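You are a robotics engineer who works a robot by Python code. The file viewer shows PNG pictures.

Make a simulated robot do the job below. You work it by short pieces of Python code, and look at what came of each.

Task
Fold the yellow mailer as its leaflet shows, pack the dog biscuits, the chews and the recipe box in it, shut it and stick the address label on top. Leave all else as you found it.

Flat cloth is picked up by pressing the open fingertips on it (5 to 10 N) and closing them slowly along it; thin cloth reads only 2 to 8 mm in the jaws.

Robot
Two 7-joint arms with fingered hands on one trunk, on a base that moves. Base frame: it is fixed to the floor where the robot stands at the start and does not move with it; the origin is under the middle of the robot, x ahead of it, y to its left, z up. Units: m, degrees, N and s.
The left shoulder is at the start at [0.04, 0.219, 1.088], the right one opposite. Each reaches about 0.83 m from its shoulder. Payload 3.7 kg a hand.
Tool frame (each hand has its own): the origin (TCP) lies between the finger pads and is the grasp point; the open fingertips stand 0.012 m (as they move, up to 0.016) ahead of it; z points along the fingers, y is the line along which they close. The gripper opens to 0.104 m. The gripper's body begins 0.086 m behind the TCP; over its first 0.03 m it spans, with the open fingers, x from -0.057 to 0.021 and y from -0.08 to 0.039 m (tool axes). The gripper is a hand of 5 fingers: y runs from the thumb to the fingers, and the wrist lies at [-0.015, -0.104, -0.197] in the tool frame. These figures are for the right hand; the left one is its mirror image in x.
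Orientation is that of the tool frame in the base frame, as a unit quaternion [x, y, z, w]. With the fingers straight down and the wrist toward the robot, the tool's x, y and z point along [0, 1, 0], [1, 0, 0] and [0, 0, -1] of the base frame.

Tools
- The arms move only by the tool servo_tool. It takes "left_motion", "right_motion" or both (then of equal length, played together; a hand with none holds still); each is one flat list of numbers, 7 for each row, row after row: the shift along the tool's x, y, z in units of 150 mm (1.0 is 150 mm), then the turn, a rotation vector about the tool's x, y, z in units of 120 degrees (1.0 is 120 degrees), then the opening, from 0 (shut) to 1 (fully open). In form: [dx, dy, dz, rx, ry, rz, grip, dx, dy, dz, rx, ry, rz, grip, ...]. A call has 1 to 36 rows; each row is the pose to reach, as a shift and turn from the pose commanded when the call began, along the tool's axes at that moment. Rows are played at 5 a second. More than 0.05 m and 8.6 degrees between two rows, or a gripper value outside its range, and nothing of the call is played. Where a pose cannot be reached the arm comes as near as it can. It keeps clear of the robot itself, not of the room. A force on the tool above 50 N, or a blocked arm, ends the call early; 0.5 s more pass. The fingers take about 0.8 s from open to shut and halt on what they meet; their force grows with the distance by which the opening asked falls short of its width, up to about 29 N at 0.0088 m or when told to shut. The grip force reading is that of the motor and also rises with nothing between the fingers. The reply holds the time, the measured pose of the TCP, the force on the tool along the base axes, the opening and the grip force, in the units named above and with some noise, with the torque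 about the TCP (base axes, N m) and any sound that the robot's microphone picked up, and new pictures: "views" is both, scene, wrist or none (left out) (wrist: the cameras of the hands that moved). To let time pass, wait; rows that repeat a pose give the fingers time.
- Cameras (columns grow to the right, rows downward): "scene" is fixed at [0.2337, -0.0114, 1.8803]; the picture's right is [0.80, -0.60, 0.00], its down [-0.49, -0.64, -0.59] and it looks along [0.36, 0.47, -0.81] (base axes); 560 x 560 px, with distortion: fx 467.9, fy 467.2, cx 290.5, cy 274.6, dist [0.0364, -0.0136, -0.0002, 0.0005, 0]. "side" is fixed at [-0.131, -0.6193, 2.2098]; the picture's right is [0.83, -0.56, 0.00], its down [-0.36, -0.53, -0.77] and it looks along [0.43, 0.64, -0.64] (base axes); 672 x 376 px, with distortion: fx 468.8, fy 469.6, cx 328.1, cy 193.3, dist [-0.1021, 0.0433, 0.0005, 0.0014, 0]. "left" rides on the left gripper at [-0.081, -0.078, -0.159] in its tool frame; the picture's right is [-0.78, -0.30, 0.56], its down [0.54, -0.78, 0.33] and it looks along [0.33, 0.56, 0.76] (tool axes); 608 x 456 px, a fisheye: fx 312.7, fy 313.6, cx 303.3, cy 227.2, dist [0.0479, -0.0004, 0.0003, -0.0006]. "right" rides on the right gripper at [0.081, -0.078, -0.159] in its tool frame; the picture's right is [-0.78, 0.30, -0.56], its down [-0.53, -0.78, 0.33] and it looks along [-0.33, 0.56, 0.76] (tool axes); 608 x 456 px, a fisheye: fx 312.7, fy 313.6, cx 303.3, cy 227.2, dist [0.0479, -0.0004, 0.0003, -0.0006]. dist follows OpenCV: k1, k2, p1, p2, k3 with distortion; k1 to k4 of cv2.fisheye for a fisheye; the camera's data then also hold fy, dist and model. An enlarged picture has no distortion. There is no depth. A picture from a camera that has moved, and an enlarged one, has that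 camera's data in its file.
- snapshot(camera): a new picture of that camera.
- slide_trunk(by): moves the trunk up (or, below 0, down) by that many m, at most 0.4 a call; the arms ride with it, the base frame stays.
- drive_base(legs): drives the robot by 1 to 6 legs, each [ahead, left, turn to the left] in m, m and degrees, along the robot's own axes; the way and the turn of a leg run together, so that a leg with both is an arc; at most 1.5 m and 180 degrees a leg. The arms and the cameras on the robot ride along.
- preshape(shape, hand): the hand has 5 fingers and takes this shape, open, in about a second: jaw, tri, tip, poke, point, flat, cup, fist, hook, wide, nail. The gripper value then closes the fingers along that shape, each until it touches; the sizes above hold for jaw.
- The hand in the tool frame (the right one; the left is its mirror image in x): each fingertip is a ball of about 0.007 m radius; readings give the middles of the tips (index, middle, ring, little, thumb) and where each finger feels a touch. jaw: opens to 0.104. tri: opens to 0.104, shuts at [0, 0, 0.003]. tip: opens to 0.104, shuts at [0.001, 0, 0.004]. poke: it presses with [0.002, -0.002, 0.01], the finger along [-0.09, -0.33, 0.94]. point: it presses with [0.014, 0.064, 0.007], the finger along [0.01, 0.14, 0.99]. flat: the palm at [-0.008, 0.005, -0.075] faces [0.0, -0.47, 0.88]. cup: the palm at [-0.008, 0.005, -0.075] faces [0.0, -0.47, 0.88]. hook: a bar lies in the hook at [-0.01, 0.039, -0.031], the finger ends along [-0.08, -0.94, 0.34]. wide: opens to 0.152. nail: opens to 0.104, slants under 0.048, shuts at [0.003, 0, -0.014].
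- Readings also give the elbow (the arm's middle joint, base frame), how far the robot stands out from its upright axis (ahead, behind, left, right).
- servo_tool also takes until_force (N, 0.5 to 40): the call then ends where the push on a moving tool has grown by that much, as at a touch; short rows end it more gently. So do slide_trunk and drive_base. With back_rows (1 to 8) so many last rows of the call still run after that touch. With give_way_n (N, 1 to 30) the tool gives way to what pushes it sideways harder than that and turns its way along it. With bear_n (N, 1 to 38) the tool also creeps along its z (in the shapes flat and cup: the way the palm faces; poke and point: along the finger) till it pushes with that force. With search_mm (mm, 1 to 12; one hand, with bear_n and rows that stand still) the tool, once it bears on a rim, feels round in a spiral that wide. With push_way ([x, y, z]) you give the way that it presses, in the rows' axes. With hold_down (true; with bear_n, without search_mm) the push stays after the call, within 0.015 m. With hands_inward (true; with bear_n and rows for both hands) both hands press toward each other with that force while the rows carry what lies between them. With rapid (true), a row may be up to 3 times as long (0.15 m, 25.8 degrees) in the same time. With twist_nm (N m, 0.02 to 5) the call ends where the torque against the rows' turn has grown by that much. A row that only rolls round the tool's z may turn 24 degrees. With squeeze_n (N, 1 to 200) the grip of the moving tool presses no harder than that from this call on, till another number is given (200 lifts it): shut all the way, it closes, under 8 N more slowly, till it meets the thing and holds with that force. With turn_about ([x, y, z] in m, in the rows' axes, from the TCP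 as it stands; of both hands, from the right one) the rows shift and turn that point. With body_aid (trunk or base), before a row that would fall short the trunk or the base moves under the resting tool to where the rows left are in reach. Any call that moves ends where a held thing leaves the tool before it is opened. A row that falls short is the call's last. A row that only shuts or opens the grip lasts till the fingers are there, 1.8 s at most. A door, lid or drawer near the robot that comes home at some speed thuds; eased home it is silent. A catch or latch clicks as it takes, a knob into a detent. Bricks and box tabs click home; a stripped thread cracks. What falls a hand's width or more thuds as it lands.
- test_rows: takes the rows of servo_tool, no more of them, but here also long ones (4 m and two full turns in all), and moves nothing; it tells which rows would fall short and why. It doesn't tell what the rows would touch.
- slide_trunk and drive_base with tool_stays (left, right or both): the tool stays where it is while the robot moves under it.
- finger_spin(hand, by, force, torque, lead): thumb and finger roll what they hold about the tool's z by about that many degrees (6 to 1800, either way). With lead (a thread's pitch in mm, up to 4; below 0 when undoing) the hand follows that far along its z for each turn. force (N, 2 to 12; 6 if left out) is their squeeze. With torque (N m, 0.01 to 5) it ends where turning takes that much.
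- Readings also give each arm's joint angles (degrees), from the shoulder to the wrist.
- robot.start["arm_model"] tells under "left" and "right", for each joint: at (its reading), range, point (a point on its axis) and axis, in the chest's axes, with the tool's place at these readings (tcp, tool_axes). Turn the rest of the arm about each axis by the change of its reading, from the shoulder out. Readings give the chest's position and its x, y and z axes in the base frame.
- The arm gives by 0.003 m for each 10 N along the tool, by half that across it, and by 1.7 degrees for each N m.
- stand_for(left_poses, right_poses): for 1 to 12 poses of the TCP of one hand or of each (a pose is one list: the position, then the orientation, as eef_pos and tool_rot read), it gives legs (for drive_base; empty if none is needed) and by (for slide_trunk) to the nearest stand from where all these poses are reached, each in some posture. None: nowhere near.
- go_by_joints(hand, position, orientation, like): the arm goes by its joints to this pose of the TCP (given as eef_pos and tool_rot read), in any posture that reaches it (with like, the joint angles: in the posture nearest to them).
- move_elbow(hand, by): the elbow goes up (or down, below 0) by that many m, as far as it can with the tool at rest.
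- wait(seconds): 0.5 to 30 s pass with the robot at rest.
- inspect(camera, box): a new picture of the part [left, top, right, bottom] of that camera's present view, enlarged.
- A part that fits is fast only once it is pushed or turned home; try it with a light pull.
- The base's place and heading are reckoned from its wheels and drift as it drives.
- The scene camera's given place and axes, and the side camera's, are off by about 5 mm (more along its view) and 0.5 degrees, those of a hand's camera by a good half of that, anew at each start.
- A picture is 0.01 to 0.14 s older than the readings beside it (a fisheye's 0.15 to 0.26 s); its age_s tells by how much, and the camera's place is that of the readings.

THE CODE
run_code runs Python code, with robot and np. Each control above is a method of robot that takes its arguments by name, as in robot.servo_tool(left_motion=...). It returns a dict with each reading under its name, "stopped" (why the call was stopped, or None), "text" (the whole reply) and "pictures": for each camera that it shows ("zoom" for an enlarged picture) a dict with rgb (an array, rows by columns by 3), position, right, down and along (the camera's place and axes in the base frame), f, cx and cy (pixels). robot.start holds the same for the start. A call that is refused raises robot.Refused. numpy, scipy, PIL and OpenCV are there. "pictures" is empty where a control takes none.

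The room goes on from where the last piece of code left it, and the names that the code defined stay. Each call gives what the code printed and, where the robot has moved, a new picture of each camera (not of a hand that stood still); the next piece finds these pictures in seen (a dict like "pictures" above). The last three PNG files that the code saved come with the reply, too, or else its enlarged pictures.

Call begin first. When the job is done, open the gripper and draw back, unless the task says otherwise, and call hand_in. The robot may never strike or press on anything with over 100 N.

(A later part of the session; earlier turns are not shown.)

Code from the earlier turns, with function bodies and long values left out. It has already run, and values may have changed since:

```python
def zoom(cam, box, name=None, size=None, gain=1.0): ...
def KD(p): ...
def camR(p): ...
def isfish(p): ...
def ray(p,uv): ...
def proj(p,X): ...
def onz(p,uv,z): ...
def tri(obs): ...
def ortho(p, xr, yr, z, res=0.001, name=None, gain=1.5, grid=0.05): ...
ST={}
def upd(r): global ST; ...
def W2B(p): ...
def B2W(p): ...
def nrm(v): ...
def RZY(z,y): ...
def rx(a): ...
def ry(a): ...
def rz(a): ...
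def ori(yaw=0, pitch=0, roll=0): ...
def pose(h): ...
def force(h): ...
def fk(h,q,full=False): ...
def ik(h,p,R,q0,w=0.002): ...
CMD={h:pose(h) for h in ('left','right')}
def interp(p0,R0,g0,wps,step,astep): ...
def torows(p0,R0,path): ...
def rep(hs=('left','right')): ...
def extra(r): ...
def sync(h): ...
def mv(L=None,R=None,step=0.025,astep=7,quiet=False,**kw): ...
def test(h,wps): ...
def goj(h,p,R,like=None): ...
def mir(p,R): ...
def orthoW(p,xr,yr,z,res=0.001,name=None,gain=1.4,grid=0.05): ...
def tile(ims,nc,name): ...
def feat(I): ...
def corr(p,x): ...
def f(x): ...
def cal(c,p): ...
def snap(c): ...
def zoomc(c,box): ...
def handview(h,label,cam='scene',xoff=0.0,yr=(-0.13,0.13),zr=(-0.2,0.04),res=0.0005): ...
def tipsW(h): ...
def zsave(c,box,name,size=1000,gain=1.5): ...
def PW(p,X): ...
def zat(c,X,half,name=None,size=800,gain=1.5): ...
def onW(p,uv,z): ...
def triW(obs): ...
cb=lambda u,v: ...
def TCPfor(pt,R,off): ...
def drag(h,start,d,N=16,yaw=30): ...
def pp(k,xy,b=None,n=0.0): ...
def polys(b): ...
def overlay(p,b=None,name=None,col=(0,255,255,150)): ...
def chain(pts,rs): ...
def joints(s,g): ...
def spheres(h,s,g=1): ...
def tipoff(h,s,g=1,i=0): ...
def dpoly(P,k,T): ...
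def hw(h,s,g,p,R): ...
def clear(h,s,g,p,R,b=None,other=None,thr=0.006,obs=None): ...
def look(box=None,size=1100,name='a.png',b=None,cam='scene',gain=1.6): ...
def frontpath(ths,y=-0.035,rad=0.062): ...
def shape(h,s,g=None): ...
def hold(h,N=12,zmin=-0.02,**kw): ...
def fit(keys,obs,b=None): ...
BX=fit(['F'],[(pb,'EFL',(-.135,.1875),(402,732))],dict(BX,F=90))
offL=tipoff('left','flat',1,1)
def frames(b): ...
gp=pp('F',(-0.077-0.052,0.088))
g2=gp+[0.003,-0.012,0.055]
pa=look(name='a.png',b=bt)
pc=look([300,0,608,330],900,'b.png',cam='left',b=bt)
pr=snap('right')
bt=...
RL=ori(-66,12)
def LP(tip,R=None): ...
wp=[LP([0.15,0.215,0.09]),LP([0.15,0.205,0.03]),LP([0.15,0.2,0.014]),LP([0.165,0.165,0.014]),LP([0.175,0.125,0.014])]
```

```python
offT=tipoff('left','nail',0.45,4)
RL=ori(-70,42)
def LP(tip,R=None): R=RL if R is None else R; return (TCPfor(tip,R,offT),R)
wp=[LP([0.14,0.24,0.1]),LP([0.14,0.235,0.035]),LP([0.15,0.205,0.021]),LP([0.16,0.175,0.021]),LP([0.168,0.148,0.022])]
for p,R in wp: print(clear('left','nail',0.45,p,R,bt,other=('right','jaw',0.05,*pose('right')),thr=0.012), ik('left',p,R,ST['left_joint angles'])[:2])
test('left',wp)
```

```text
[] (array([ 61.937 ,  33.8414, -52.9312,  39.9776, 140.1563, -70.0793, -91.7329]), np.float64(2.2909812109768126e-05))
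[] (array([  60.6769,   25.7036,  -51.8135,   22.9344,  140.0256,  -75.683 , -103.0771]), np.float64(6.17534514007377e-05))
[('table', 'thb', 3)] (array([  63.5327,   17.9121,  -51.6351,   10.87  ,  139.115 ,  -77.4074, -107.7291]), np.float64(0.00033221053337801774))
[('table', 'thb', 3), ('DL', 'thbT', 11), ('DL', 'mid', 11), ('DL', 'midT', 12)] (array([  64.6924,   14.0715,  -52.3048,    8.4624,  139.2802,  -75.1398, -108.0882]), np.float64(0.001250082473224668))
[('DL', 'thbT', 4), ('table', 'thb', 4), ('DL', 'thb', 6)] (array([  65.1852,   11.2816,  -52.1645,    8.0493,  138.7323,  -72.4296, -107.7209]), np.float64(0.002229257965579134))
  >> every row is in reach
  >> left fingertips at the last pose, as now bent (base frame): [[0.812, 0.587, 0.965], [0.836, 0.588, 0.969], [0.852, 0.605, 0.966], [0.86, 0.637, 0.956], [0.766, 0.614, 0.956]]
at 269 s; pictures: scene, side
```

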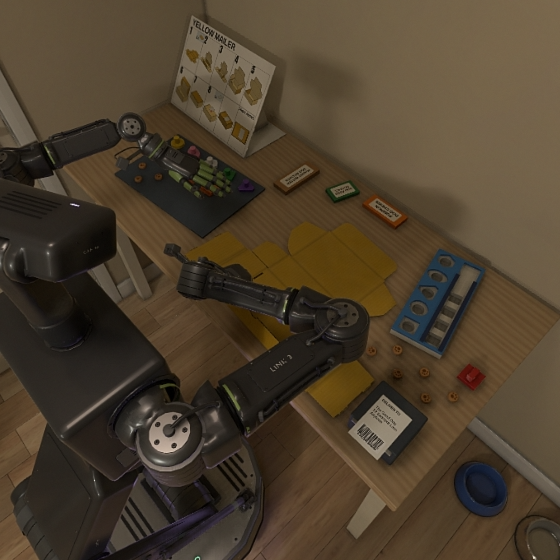

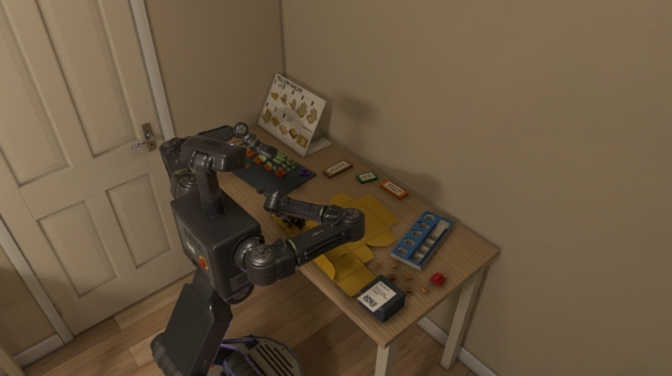

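```python
mv(R=[(g2+[0,0,0.01],ori(2,-3,9))],step=0.004)
bt['z']+=0.007; bt['roll']+=1.1; bt['pitch']+=1.0
print(pp('DL',(.221,.174),bt))
RL=ori(-58,40)
wp=[LP([0.11,0.23,0.11]),LP([0.11,0.225,0.04]),LP([0.125,0.195,0.024]),LP([0.14,0.17,0.024]),LP([0.158,0.143,0.025])]
for p,R in wp: print(clear('left','nail',0.45,p,R,bt,other=('right','jaw',0.05,*pose('right')),thr=0.015), ik('left',p,R,ST['left_joint angles'])[:2])
shape('left','nail',0.45); print(ST['left_fingertips'])
test('left',wp)
```

```text
>> right_touch: [[0.0073, 0.0025, 0.0025], [-0.0102, 0.0018, 0.0024], [-0.027, 0.0017, -0.0001], [-0.0424, 0.0011, -0.0127], [0.0006, -0.0001, 0.0002]]
  R p [-0.1327  0.0729  0.1179] F [ 0.8  0.2 -0.2] w 0.0052 gf 20.0 q [ 89  11 -94 126  52 -93 116]
[0.1587 0.1659 0.0442]
[] (array([ 52.9594,  47.4589, -53.3247,  72.0722, 136.3958, -43.2529, -76.7912]), np.float64(5.413011504791101e-06))
[] (array([ 46.4571,  41.725 , -50.384 ,  64.0358, 137.9806, -45.088 , -87.4362]), np.float64(8.018453889553443e-06))
[('table', 'thb', 7), ('IL', 'cam', 8), ('DL', 'idxT', 11)] (array([ 47.4536,  35.9591, -50.9089,  59.1607, 136.2055, -44.1025, -88.7845]), np.float64(1.0216400866640905e-05))
[('DL', 'midT', 6), ('DL', 'mid', 6), ('table', 'thb', 7), ('DL', 'ring', 12), ('IL', 'cam', 12), ('DL', 'ringT', 13)] (array([ 49.6526,  31.6891, -51.8283,  55.4835, 134.7189, -43.244 , -88.3975]), np.float64(1.2168177934077663e-05))
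[('DL', 'thb', 6), ('DL', 'thbT', 8), ('table', 'thb', 8), ('DL', 'midT', 12), ('DL', 'mid', 12), ('DL', 'ring', 14), ('DL', 'ringT', 15)] (array([ 52.456 ,  26.4231, -52.6137,  49.7577, 133.6334, -43.0549, -88.792 ]), np.float64(1.5677272064336438e-05))
  >> right_touch: [[0.0069, 0.003, 0.0029], [-0.01, 0.0018, 0.0019], [-0.0271, 0.0002, 0.0001], [-0.0413, 0.0014, -0.0131], [0.0014, 0.0006, 0.0015]]
  >> right_touch: [[0.0083, 0.003, 0.0034], [-0.0094, 0.0027, 0.0018], [-0.0272, -0.0007, 0.0006], -, [0.0003, -0.0012, 0.0011]]
[[-0.0012, 0.031, -0.0137], [0.0093, -0.0034, -0.0466], [0.0248, -0.0063, -0.0553], [0.0364, -0.009, -0.0625], [-0.0014, -0.0315, -0.014]]
  >> every row is in reach
  >> left fingertips at the last pose, as now bent (base frame): [[0.803, 0.627, 0.915], [0.781, 0.67, 0.919], [0.789, 0.687, 0.922], [0.795, 0.698, 0.927], [0.773, 0.664, 0.876]]
at 273 s; pictures: scene, right, left, side
```

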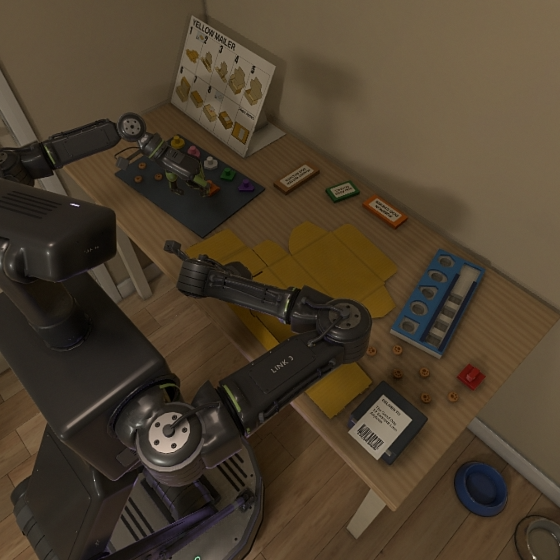

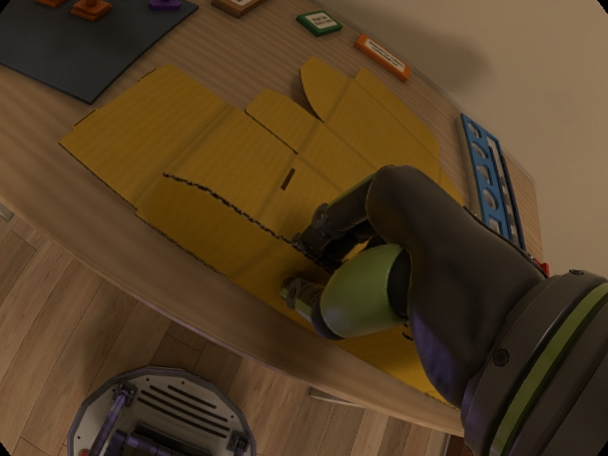

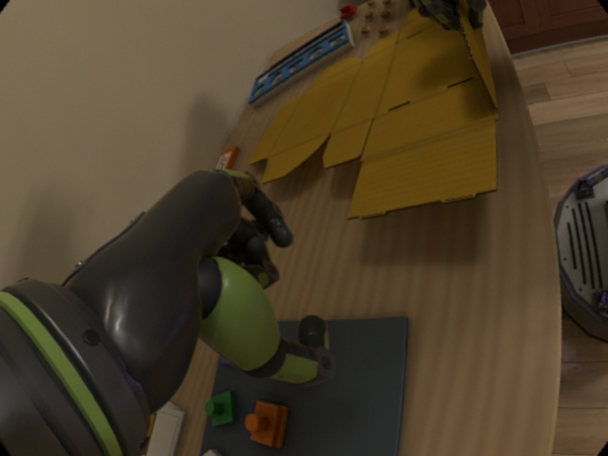

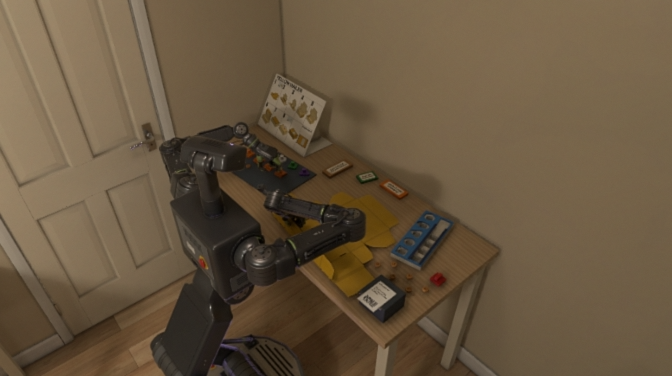

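```python
mv(L=wp[:1],step=0.02,quiet=True); mv(L=wp[1:3],step=0.008)
pa=look([215,170,355,310],900,'a.png',b=bt)
mv(L=wp[3:],step=0.005)
pa=look([215,170,355,310],900,'b.png',b=bt); look([200,130,480,410],800,'c.png',cam='left',b=bt)
```

```text
>> right_touch: [[0.0069, 0.0028, 0.0026], [-0.0095, 0.0015, 0.0017], [-0.0261, 0.0006, -0.0001], -, [0.0009, 0.0, 0.0004]]
  >> right_touch: [[0.008, 0.0027, 0.0031], [-0.0092, 0.0013, 0.0021], [-0.0278, 0.0013, 0.0], -, [0.0013, 0.0008, 0.0014]]
  L p [0.1424 0.1675 0.0336] F [-0.5  0.9 -0.4] w 0.0472 gf 0.2 q [ 48  38 -54  61 139 -42 -89]
  >> right_touch: [[0.0063, 0.0034, 0.0027], [-0.0093, 0.0025, 0.0021], [-0.0266, 0.0005, 0.0004], -, [0.001, 0.0002, 0.001]]
  L p [0.176  0.1144 0.0329] F [ 0.5  0.7 -0.1] w 0.0472 gf 0.1 q [ 53  28 -55  52 135 -41 -88]
at 282 s; pictures: scene, left, side, a.png, b.png, c.png
```

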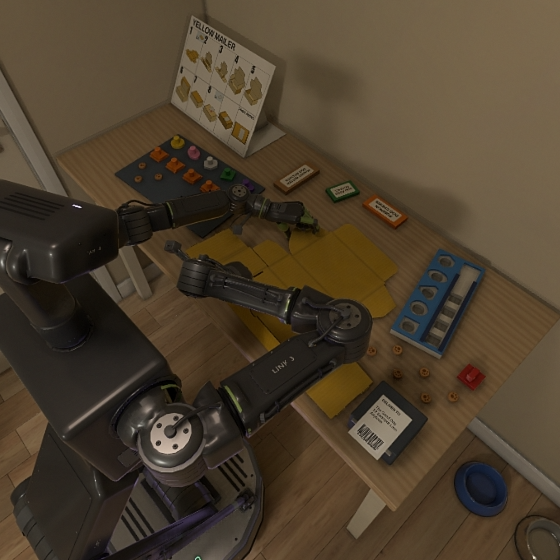

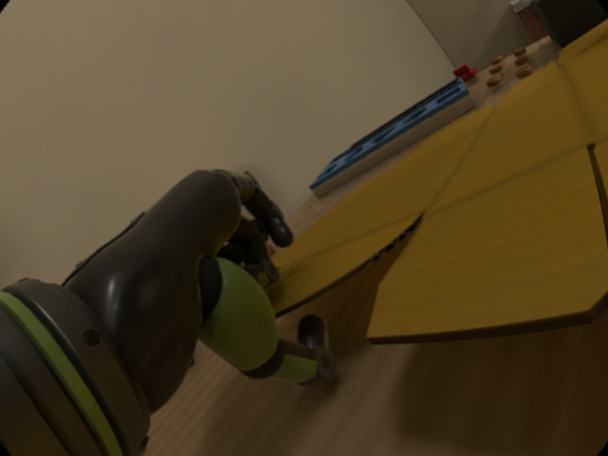

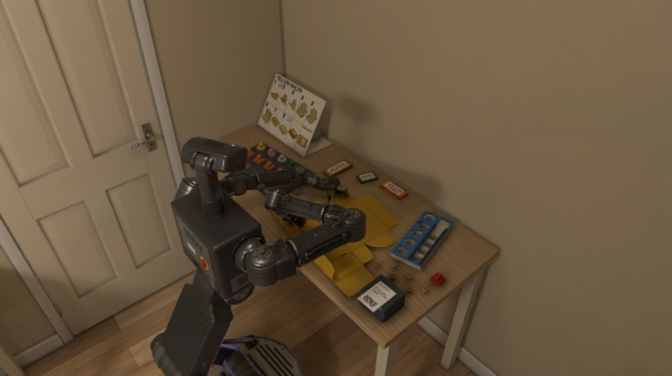

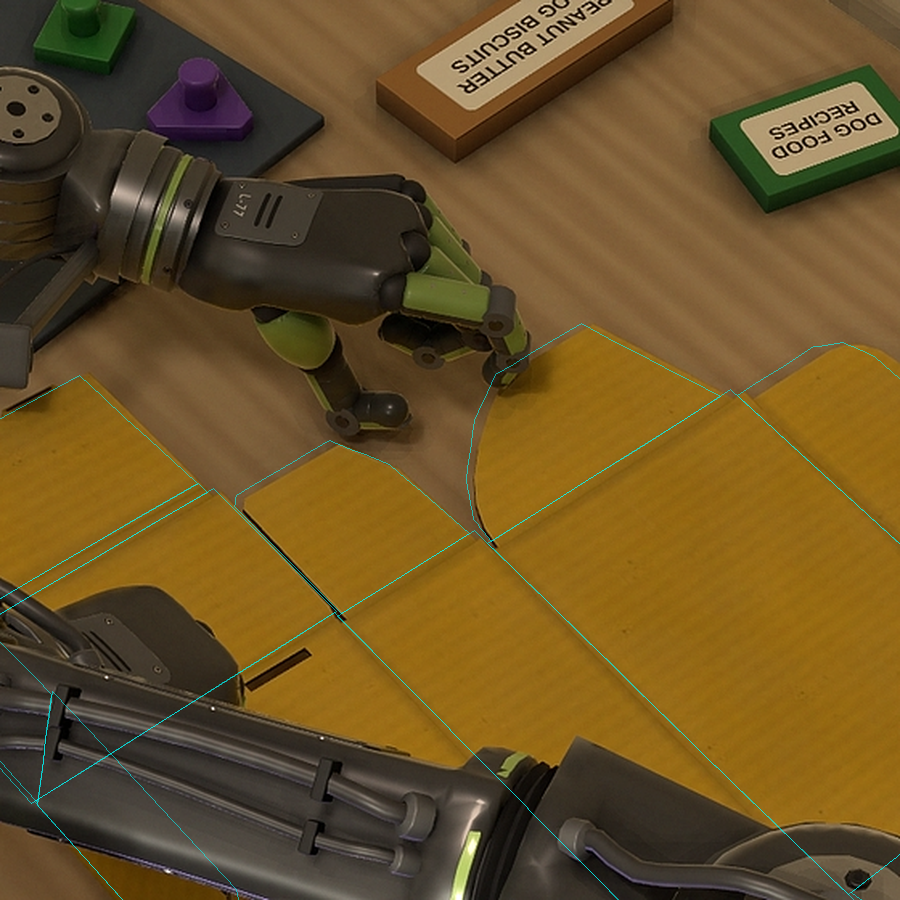

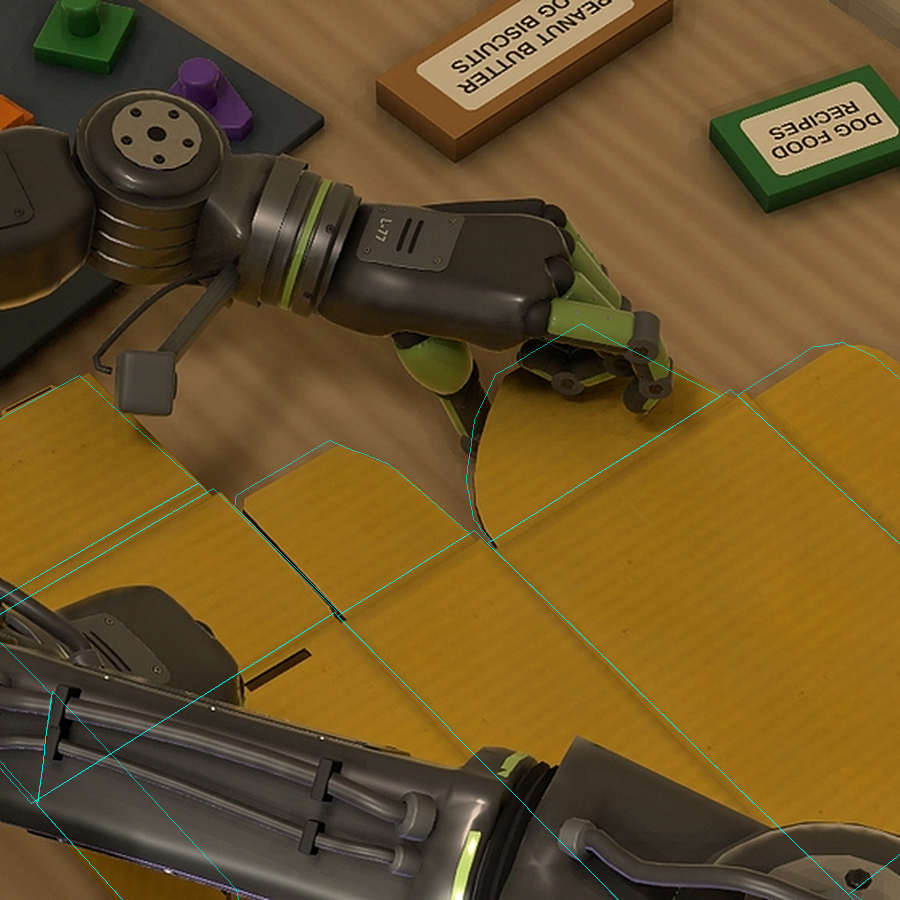

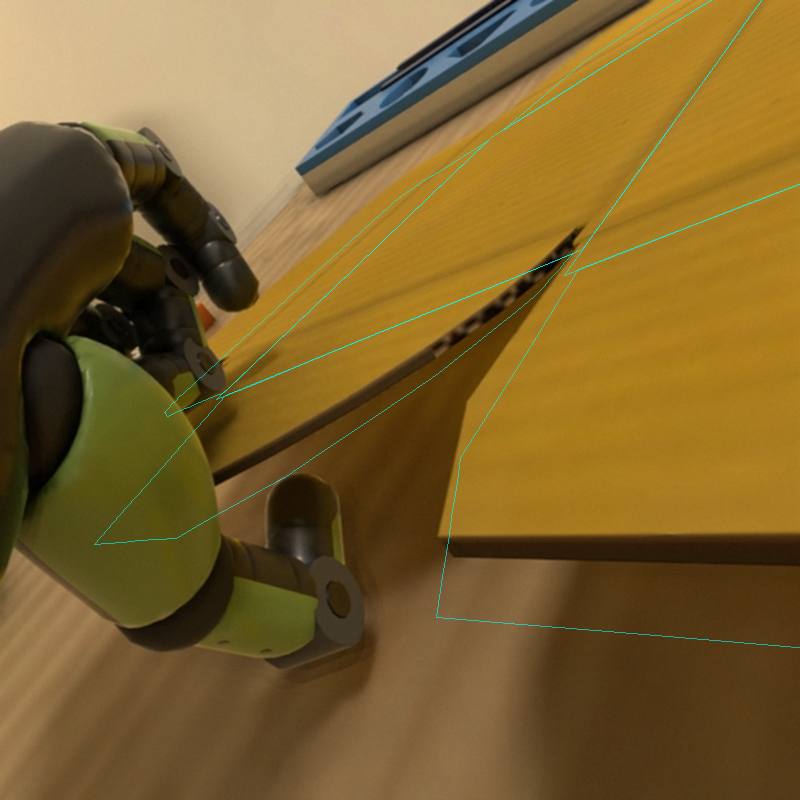

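```python
mv(L=[LP([0.160,0.141,0.029])],step=0.004,quiet=True)
mv(R=[(gp+[0,-0.006,0.001],ori(2,0,0))],step=0.004)
pa=look(name='a.png',b=dict(BX,B=10)); pc=look([200,130,480,410],800,'c.png',cam='left',b=dict(BX,B=10))
```

```text
>> right_touch: [[0.0076, 0.0029, 0.0032], [-0.0099, 0.002, 0.0022], [-0.0266, 0.0011, -0.001], -, [0.0007, -0.0003, 0.0007]]
  >> left_touch: [-, -, -, -, [-0.002, -0.0269, -0.0198]]
  >> right_touch: [[0.0068, 0.0031, 0.0031], [-0.0102, 0.0021, 0.0033], [-0.0274, 0.0015, 0.0014], -, [0.001, 0.0007, 0.0009]]
  R p [-0.1368  0.0787  0.0558] F [-0.6  0.9  1. ] w 0.0047 gf 20.2 q [  86    2 -105  119   47  -97  119]
at 287 s; pictures: scene, right, left, side, a.png, c.png
```

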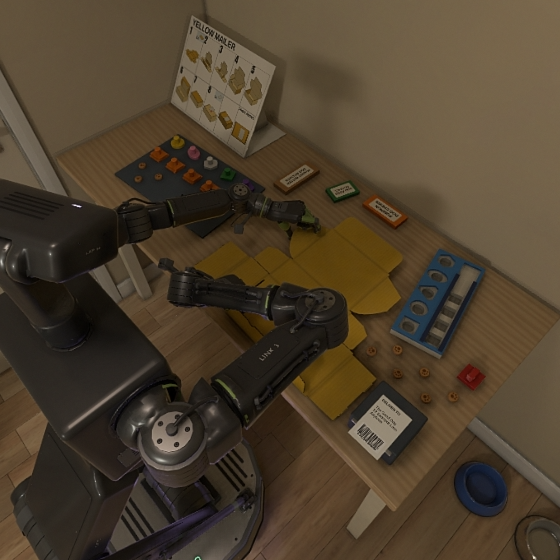

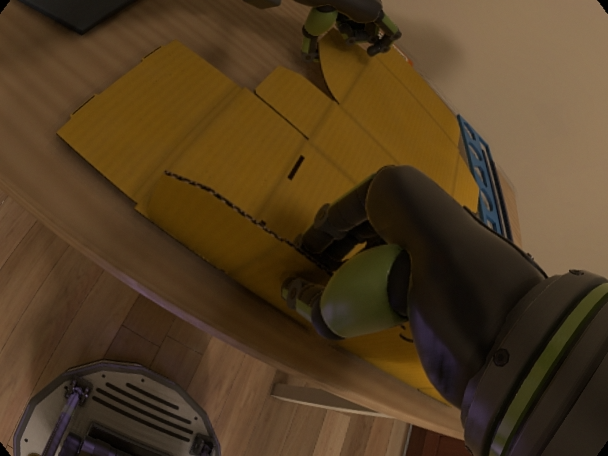

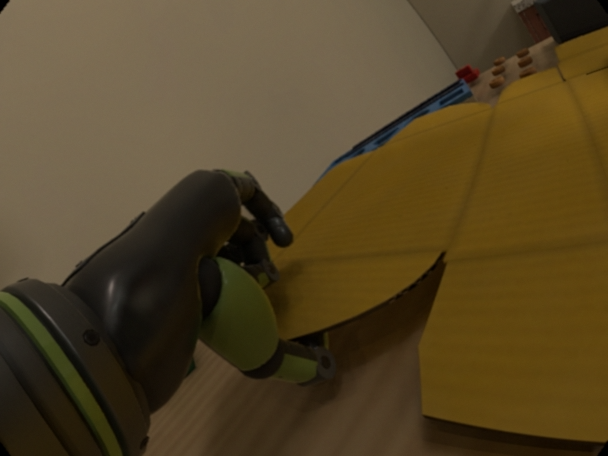

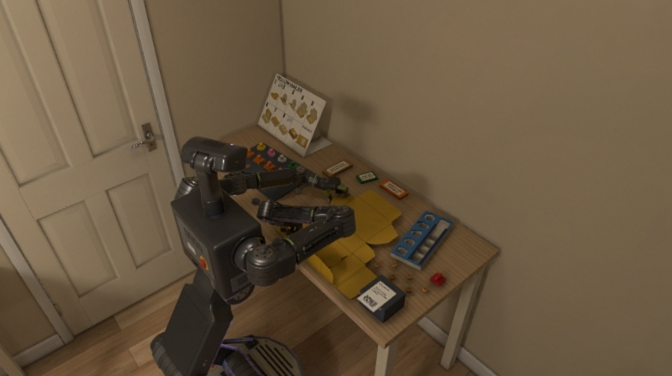

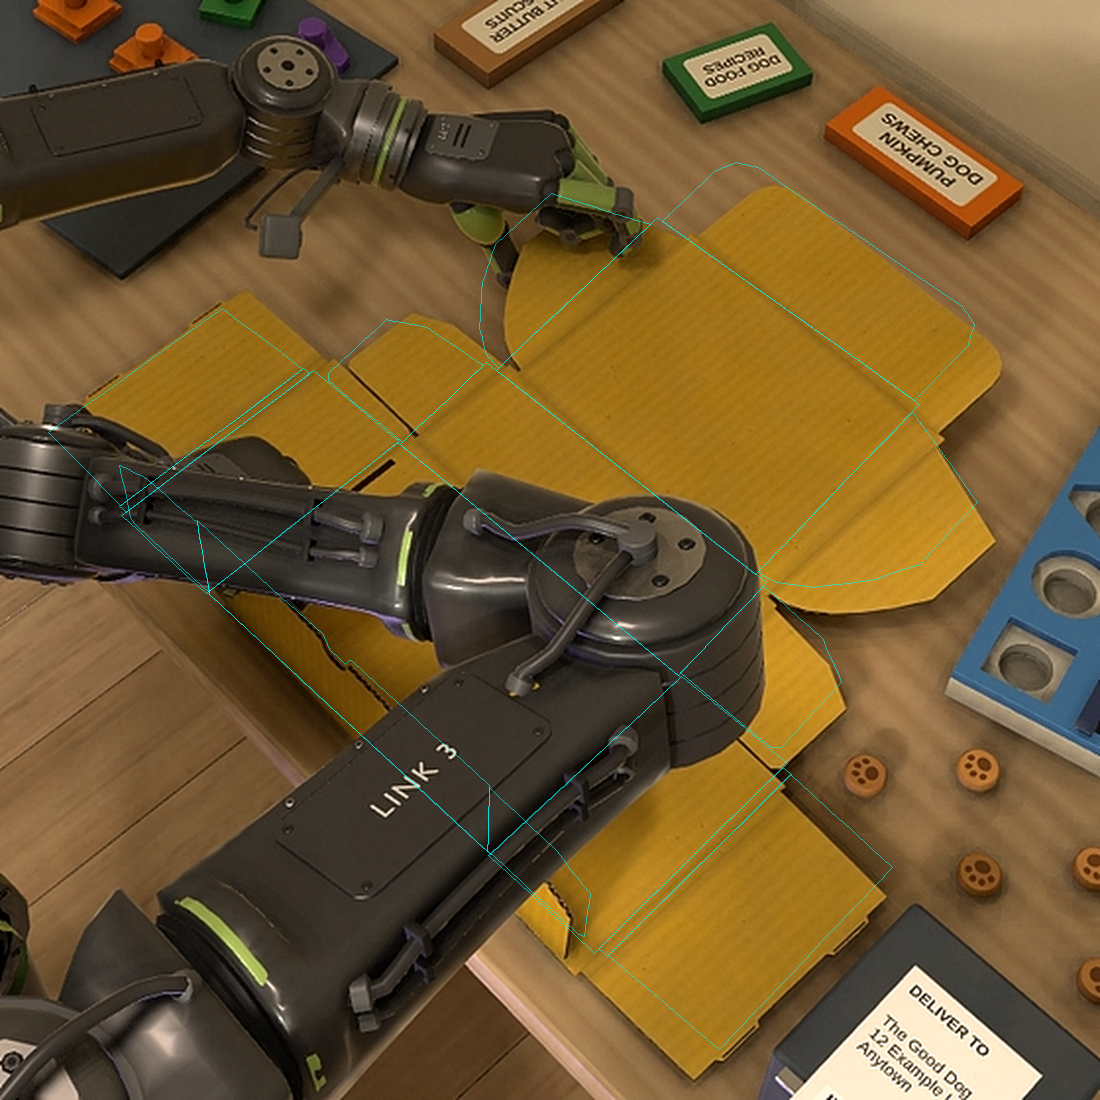

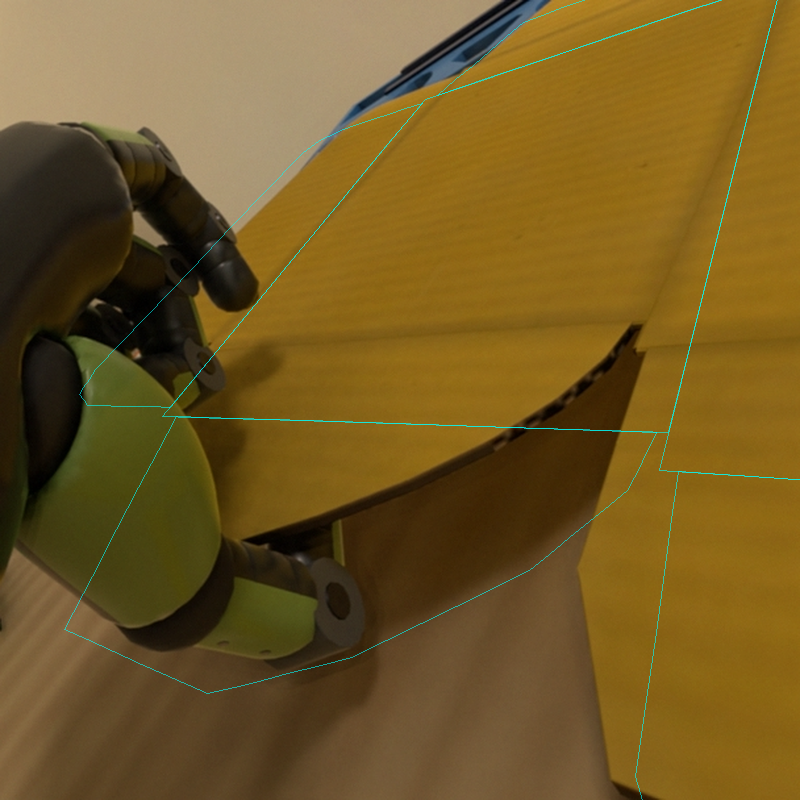

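```python
mv(R=[(None,None,0.12,4),(None,None,0.4,4)],squeeze_n=200)
p=CMD['right'][0]
mv(R=[(p+[0,0,0.06],None,0.4),([-0.08,-0.01,0.13],ori(70,0),1),([-0.058,-0.03,0.05],ori(88,0),1)],step=0.02)
pa=look(name='a.png',b=dict(BX,B=10)); pb=look([0,0,400,456],900,'b.png',cam='right',b=dict(BX,B=10)); pc=look([200,130,480,410],700,'c.png',cam='left',b=dict(BX,B=10))
```

```text
>> left_touch: [-, -, -, -, [-0.0018, -0.0265, -0.0203]]
  R p [-0.1367  0.0785  0.0557] F [-0.  -0.2 -0.1] w 0.0399 gf 0.0 q [  86    2 -105  119   47  -97  119]
  >> left_touch: [-, -, -, -, [-0.0017, -0.0262, -0.0193]]
  R p [-0.0584 -0.0306  0.0494] F [-0.   0.5  0.5] w 0.1041 gf 0.1 q [  85   39 -101  105   99  -43  -29]
at 294 s; pictures: scene, right, side, a.png, b.png, c.png
```

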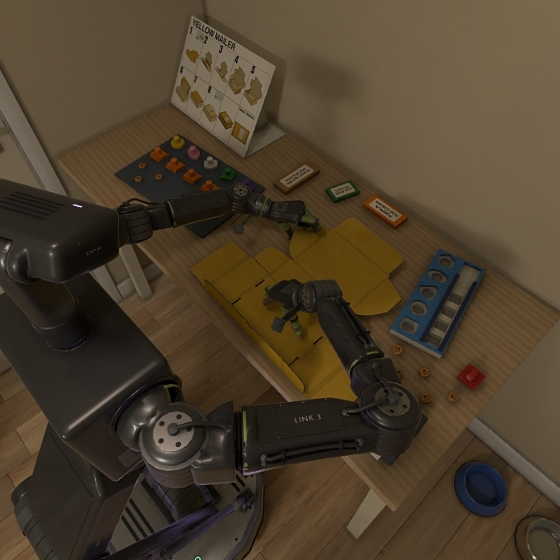

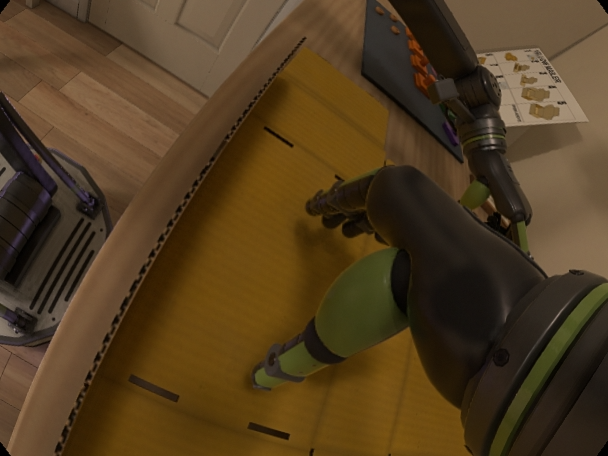

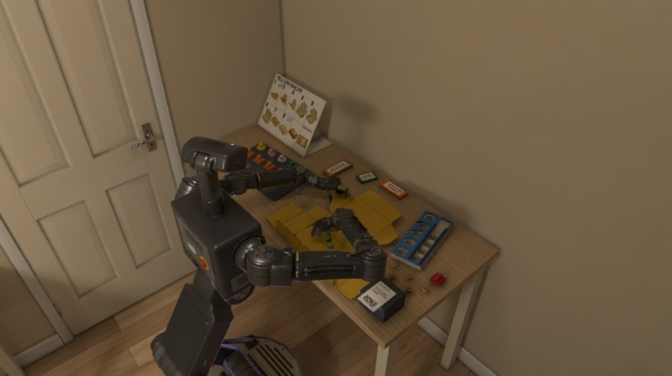

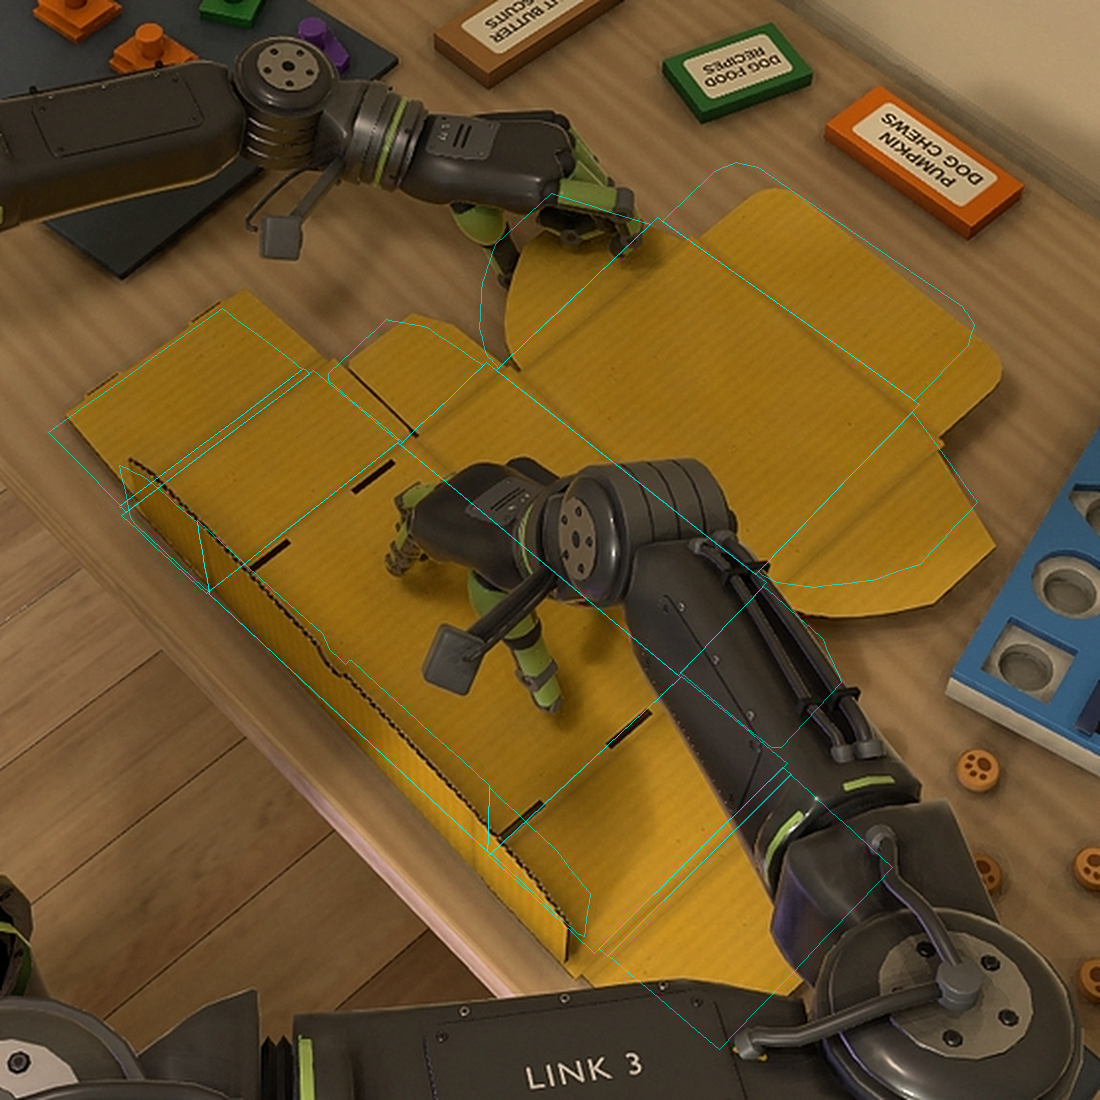

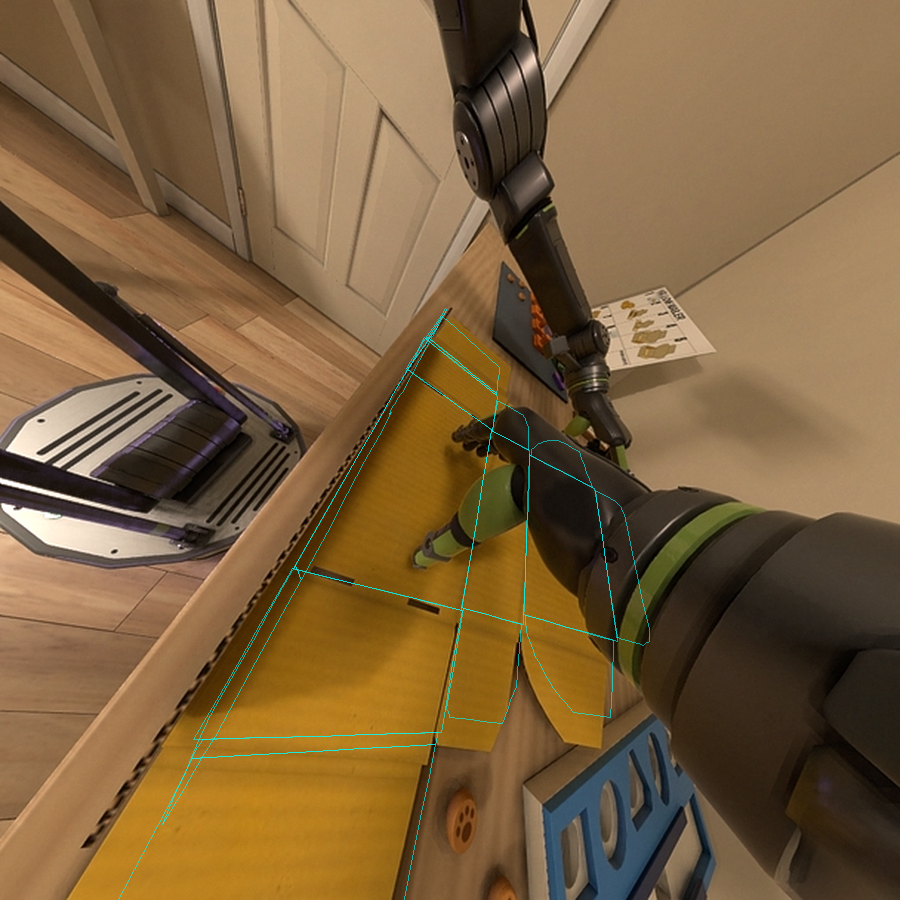

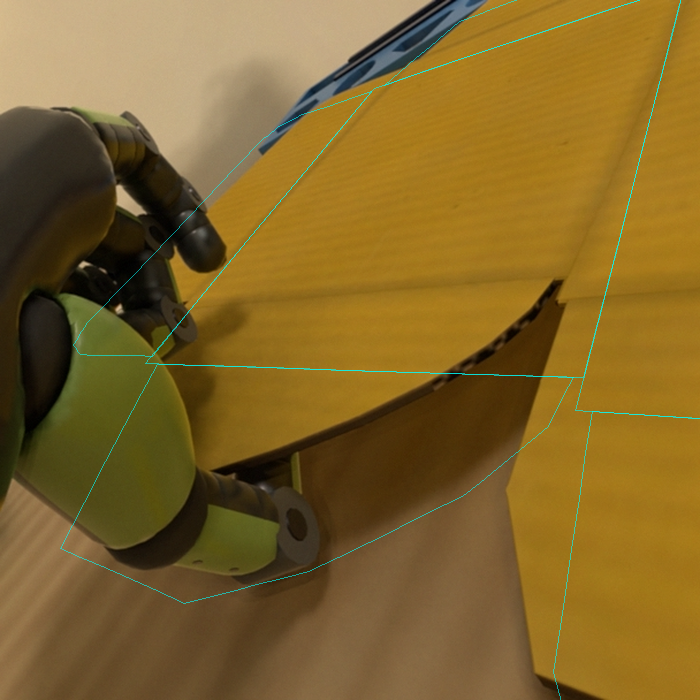

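```python
mv(R=[([-0.062,-0.03,0.035],None)],quiet=True)
r=hold('right',18,0.005)
BX.update(x=-0.062,y=-0.007,yaw=-1.8,B=9,DL=3)
pa=look(name='a.png'); pc=look([200,130,480,410],700,'c.png',cam='left')
```

```text
>> left_touch: [-, -, -, -, [-0.0018, -0.0255, -0.0202]]
  >> left_touch: [-, -, -, -, [-0.0026, -0.0271, -0.0202]]
  >> right_touch: [-, [-0.0161, 0.0621, 0.0121], -, -, -]
  >> stopped in row 9 (right hand): the force on the tool changed by as much as was asked; the commanded pose now lies on the row's line, as far along as the tool got
  STOPPED: stopped in row 9 (right hand): the force on the tool changed by as much as was asked; the commanded pose now lies on the row's line, as far along as the tool got
  >> left_touch: [-, -, -, -, [-0.0031, -0.0277, -0.019]]
  >> right_touch: [-, [-0.0079, 0.0602, 0.0106], -, -, [-0.0003, -0.06, 0.0086]]
  R p [-0.0585 -0.0303  0.0119] F [-1.8 -3.8 18.4] w 0.1032 gf 0.1 q [  82   38 -103  103   98  -38  -31]
at 298 s; pictures: scene, right, side, a.png, c.png
```

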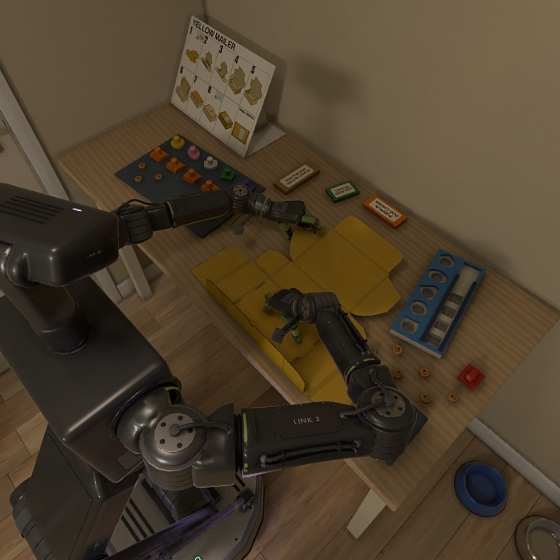

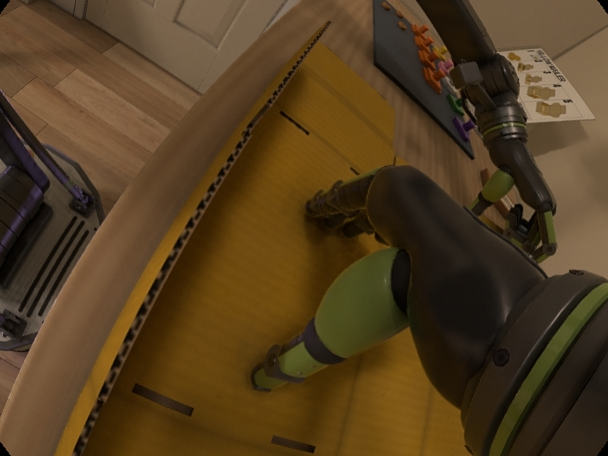

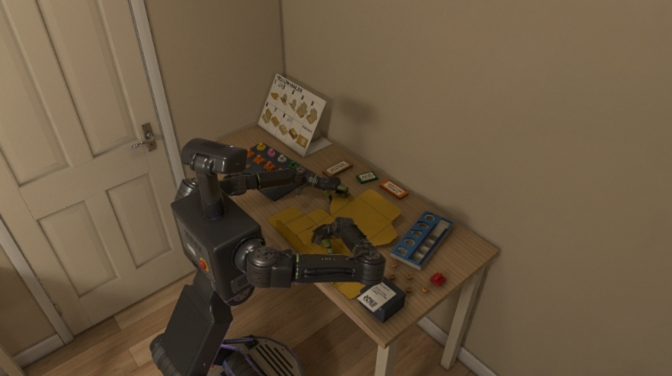

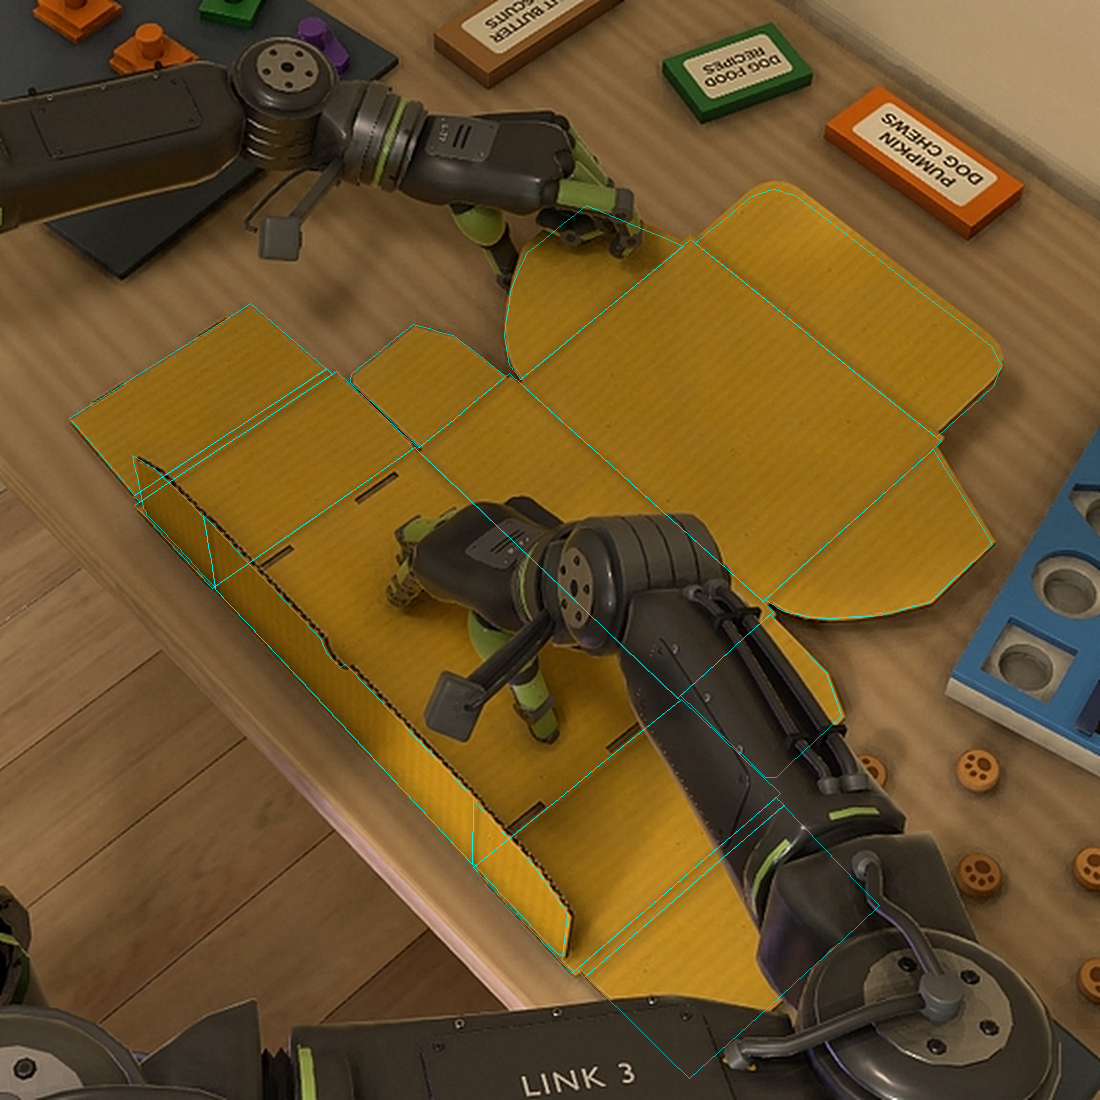

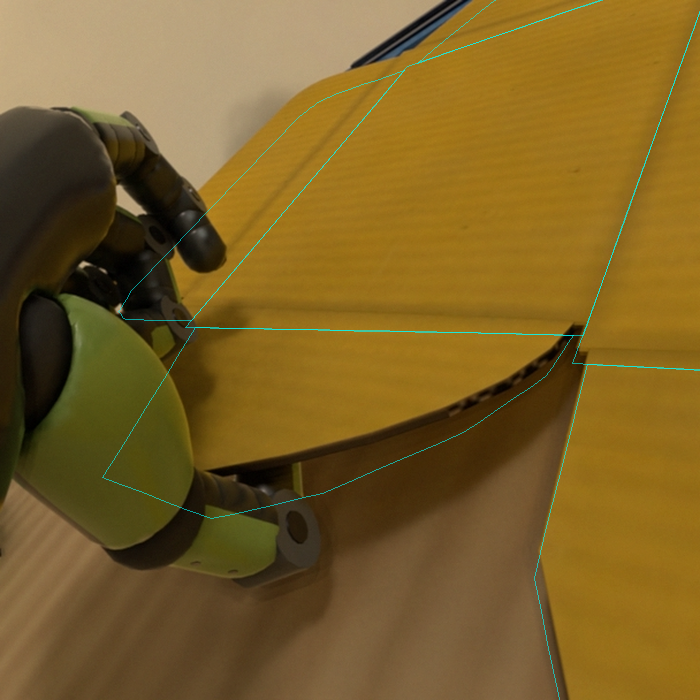

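```python
BX.update(B=10,Lid=1,DL=6)
T=frames(BX); tw=tipsW('left')[4]; print(T['DL'][0].T@(tw-T['DL'][1]))
def hrot(a): # rotation about the back hinge by a (raising)
    return rz(BX['yaw'])@ry(-a)@rz(-BX['yaw'])
def backA(B):
    s=np.clip((B-10)/25,0,1); b=dict(BX,B=B,Lid=1+12*s,DL=6+16*s)
    tip=pp('DL',(0.217,0.152),b,n=-0.0115); a=B+b['Lid']-11
    R=hrot(max(0,a-8)*0.8)@ori(-58-min(32,a*0.5),40)
    return TCPfor(tip,R,offT),R,b
q=ST['left_joint angles']; HR=('right','jaw',1,*pose('right'))
for B in range(10,91,10):
    p,R,b=backA(B); q,e,ea=ik('left',p,R,q); print(B,p,q.round(),round(e,4),clear('left','nail',0.45,p,R,b,HR,thr=0.008),[c for c in clear(*HR,b=b,thr=0.015) if c[0] not in('base','table')])
r=test('left',[backA(B)[:2] for B in range(10,81,5)])
```

```text
[ 0.2193  0.153  -0.0048]
10 [0.176  0.1113 0.03  ] [ 53.  27. -56.  51. 137. -42. -90.] 0.0 [('DL', 'thbT', 3), ('DL', 'thb', 4), ('table', 'thb', 4)] []
20 [0.1622 0.1101 0.0649] [ 55.  29. -54.  54. 138. -49. -93.] 0.0 [('DL', 'litT', 2), ('DL', 'lit', 2), ('DL', 'thbT', 3), ('DL', 'ringT', 4), ('DL', 'ring', 4), ('DL', 'thb', 5)] []
30 [0.1384 0.1091 0.0962] [  53.   33.  -51.   61.  138.  -53. -103.] 0.0 [('DL', 'lit', -3), ('DL', 'litT', -2), ('DL', 'ringT', 2), ('DL', 'ring', 2), ('DL', 'thbT', 3), ('DL', 'thb', 7)] []
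40 [0.1129 0.1087 0.117 ] [  51.   36.  -48.   69.  138.  -55. -110.] 0.0 [('DL', 'lit', -5), ('DL', 'litT', -4), ('DL', 'ringT', 1), ('DL', 'ring', 1), ('DL', 'thbT', 3)] []
50 [0.0896 0.1089 0.13  ] [  49.   39.  -47.   76.  137.  -56. -116.] 0.0 [('DL', 'litT', -5), ('DL', 'lit', -5), ('DL', 'ring', 0), ('DL', 'ringT', 1), ('DL', 'thbT', 3)] []
60 [0.0646 0.1094 0.1385] [  47.   43.  -46.   83.  135.  -57. -121.] 0.0 [('DL', 'lit', -6), ('DL', 'litT', -5), ('DL', 'ring', 0), ('DL', 'ringT', 1), ('DL', 'thbT', 3)] []
70 [0.0401 0.1102 0.1442] [  42.   46.  -43.   91.  135.  -54. -127.] 0.0 [('DL', 'litT', -7), ('DL', 'lit', -7), ('DL', 'ringT', -1), ('DL', 'ring', -1), ('DL', 'thbT', 3), ('DL', 'mid', 8)] []
80 [0.0153 0.1109 0.146 ] [  35.   49.  -39.   99.  135.  -50. -135.] 0.0 [('DL', 'lit', -9), ('DL', 'litT', -8), ('DL', 'ringT', -2), ('DL', 'ring', -2), ('DL', 'thbT', 3), ('DL', 'mid', 7), ('DL', 'midT', 8)] []
90 [-0.0095  0.1117  0.1435] [  27.   51.  -34.  105.  135.  -48. -145.] 0.0 [('DL', 'litT', -8), ('DL', 'lit', -7), ('DL', 'ring', -4), ('DL', 'ringT', -3), ('DL', 'thbT', 3), ('DL', 'mid', 6), ('DL', 'midT', 7)] [('DR', 'wrist', -20), ('Lid', 'wrist', -11), ('T', 'wrist', -7), ('Lid', 'palm', 8), ('Lid', 'lit', 12)]
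  >> every row is in reach
  >> left fingertips at the last pose, as now bent (base frame): [[0.61, 0.601, 1.01], [0.608, 0.649, 1.02], [0.612, 0.658, 1.035], [0.614, 0.663, 1.047], [0.64, 0.652, 0.988]]
at 298 s; pictures: scene, side
```

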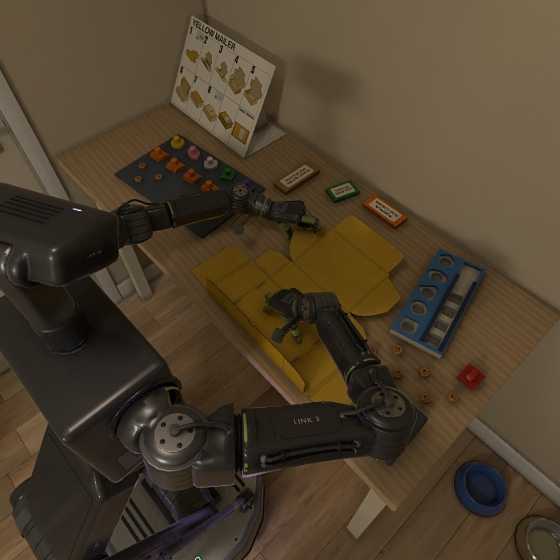

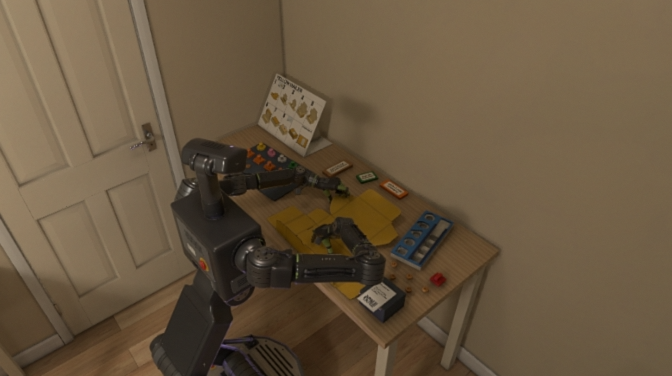

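```python
def backA(B):
    s=np.clip((B-10)/25,0,1); b=dict(BX,B=B,Lid=1+12*s,DL=6+16*s)
    tip=pp('DL',(0.218,0.153),b,n=-0.0095); a=B+b['Lid']-11
    R=hrot(a*1.0)@ori(-58-min(32,a*0.5),40)
    return TCPfor(tip,R,offT),R,b
q=ST['left_joint angles']
for B in range(20,81,20):
    p,R,b=backA(B); q,e,ea=ik('left',p,R,q); print(B,p,q.round(),round(e,4),clear('left','nail',0.45,p,R,b,HR,thr=0.008))
r=test('left',[backA(B)[:2] for B in range(15,81,5)])
mv(L=[backA(B)[:2] for B in range(15,46,5)]+[(None,None,None,2)],step=0.006)
b=backA(45)[2]
pa=look(name='a.png',b=b); pc=look([180,100,500,420],800,'c.png',cam='left',b=b)
```

```text
20 [0.1602 0.1107 0.0693] [  50.   30.  -49.   57.  138.  -47. -104.] 0.0 [('DL', 'thbT', 1), ('DL', 'thb', 5)]
40 [0.1087 0.109  0.1194] [  44.   36.  -42.   73.  137.  -54. -126.] 0.0 [('DL', 'thbT', 1)]
60 [0.0605 0.1097 0.1381] [  39.   42.  -38.   87.  134.  -55. -140.] 0.0 [('DL', 'thbT', 1)]
80 [0.0114 0.1112 0.1436] [  24.   45.  -29.  100.  133.  -52. -161.] 0.0 [('DL', 'thbT', 1)]
  >> every row is in reach
  >> left fingertips at the last pose, as now bent (base frame): [[0.603, 0.601, 0.996], [0.597, 0.648, 1.005], [0.595, 0.656, 1.021], [0.591, 0.662, 1.034], [0.639, 0.652, 0.989]]
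  >> left_touch: [-, -, -, -, [-0.0028, -0.0248, -0.0175]]
  >> right_touch: [-, [-0.0082, 0.0638, 0.0107], -, -, [0.0021, -0.0624, 0.0078]]
  L p [0.0971 0.1106 0.1239] F [ 1.5  0.8 -1.1] w 0.0463 gf 0.1 q [  42   37  -40   76  136  -56 -129]
at 305 s; pictures: scene, right, left, side, a.png, c.png
```

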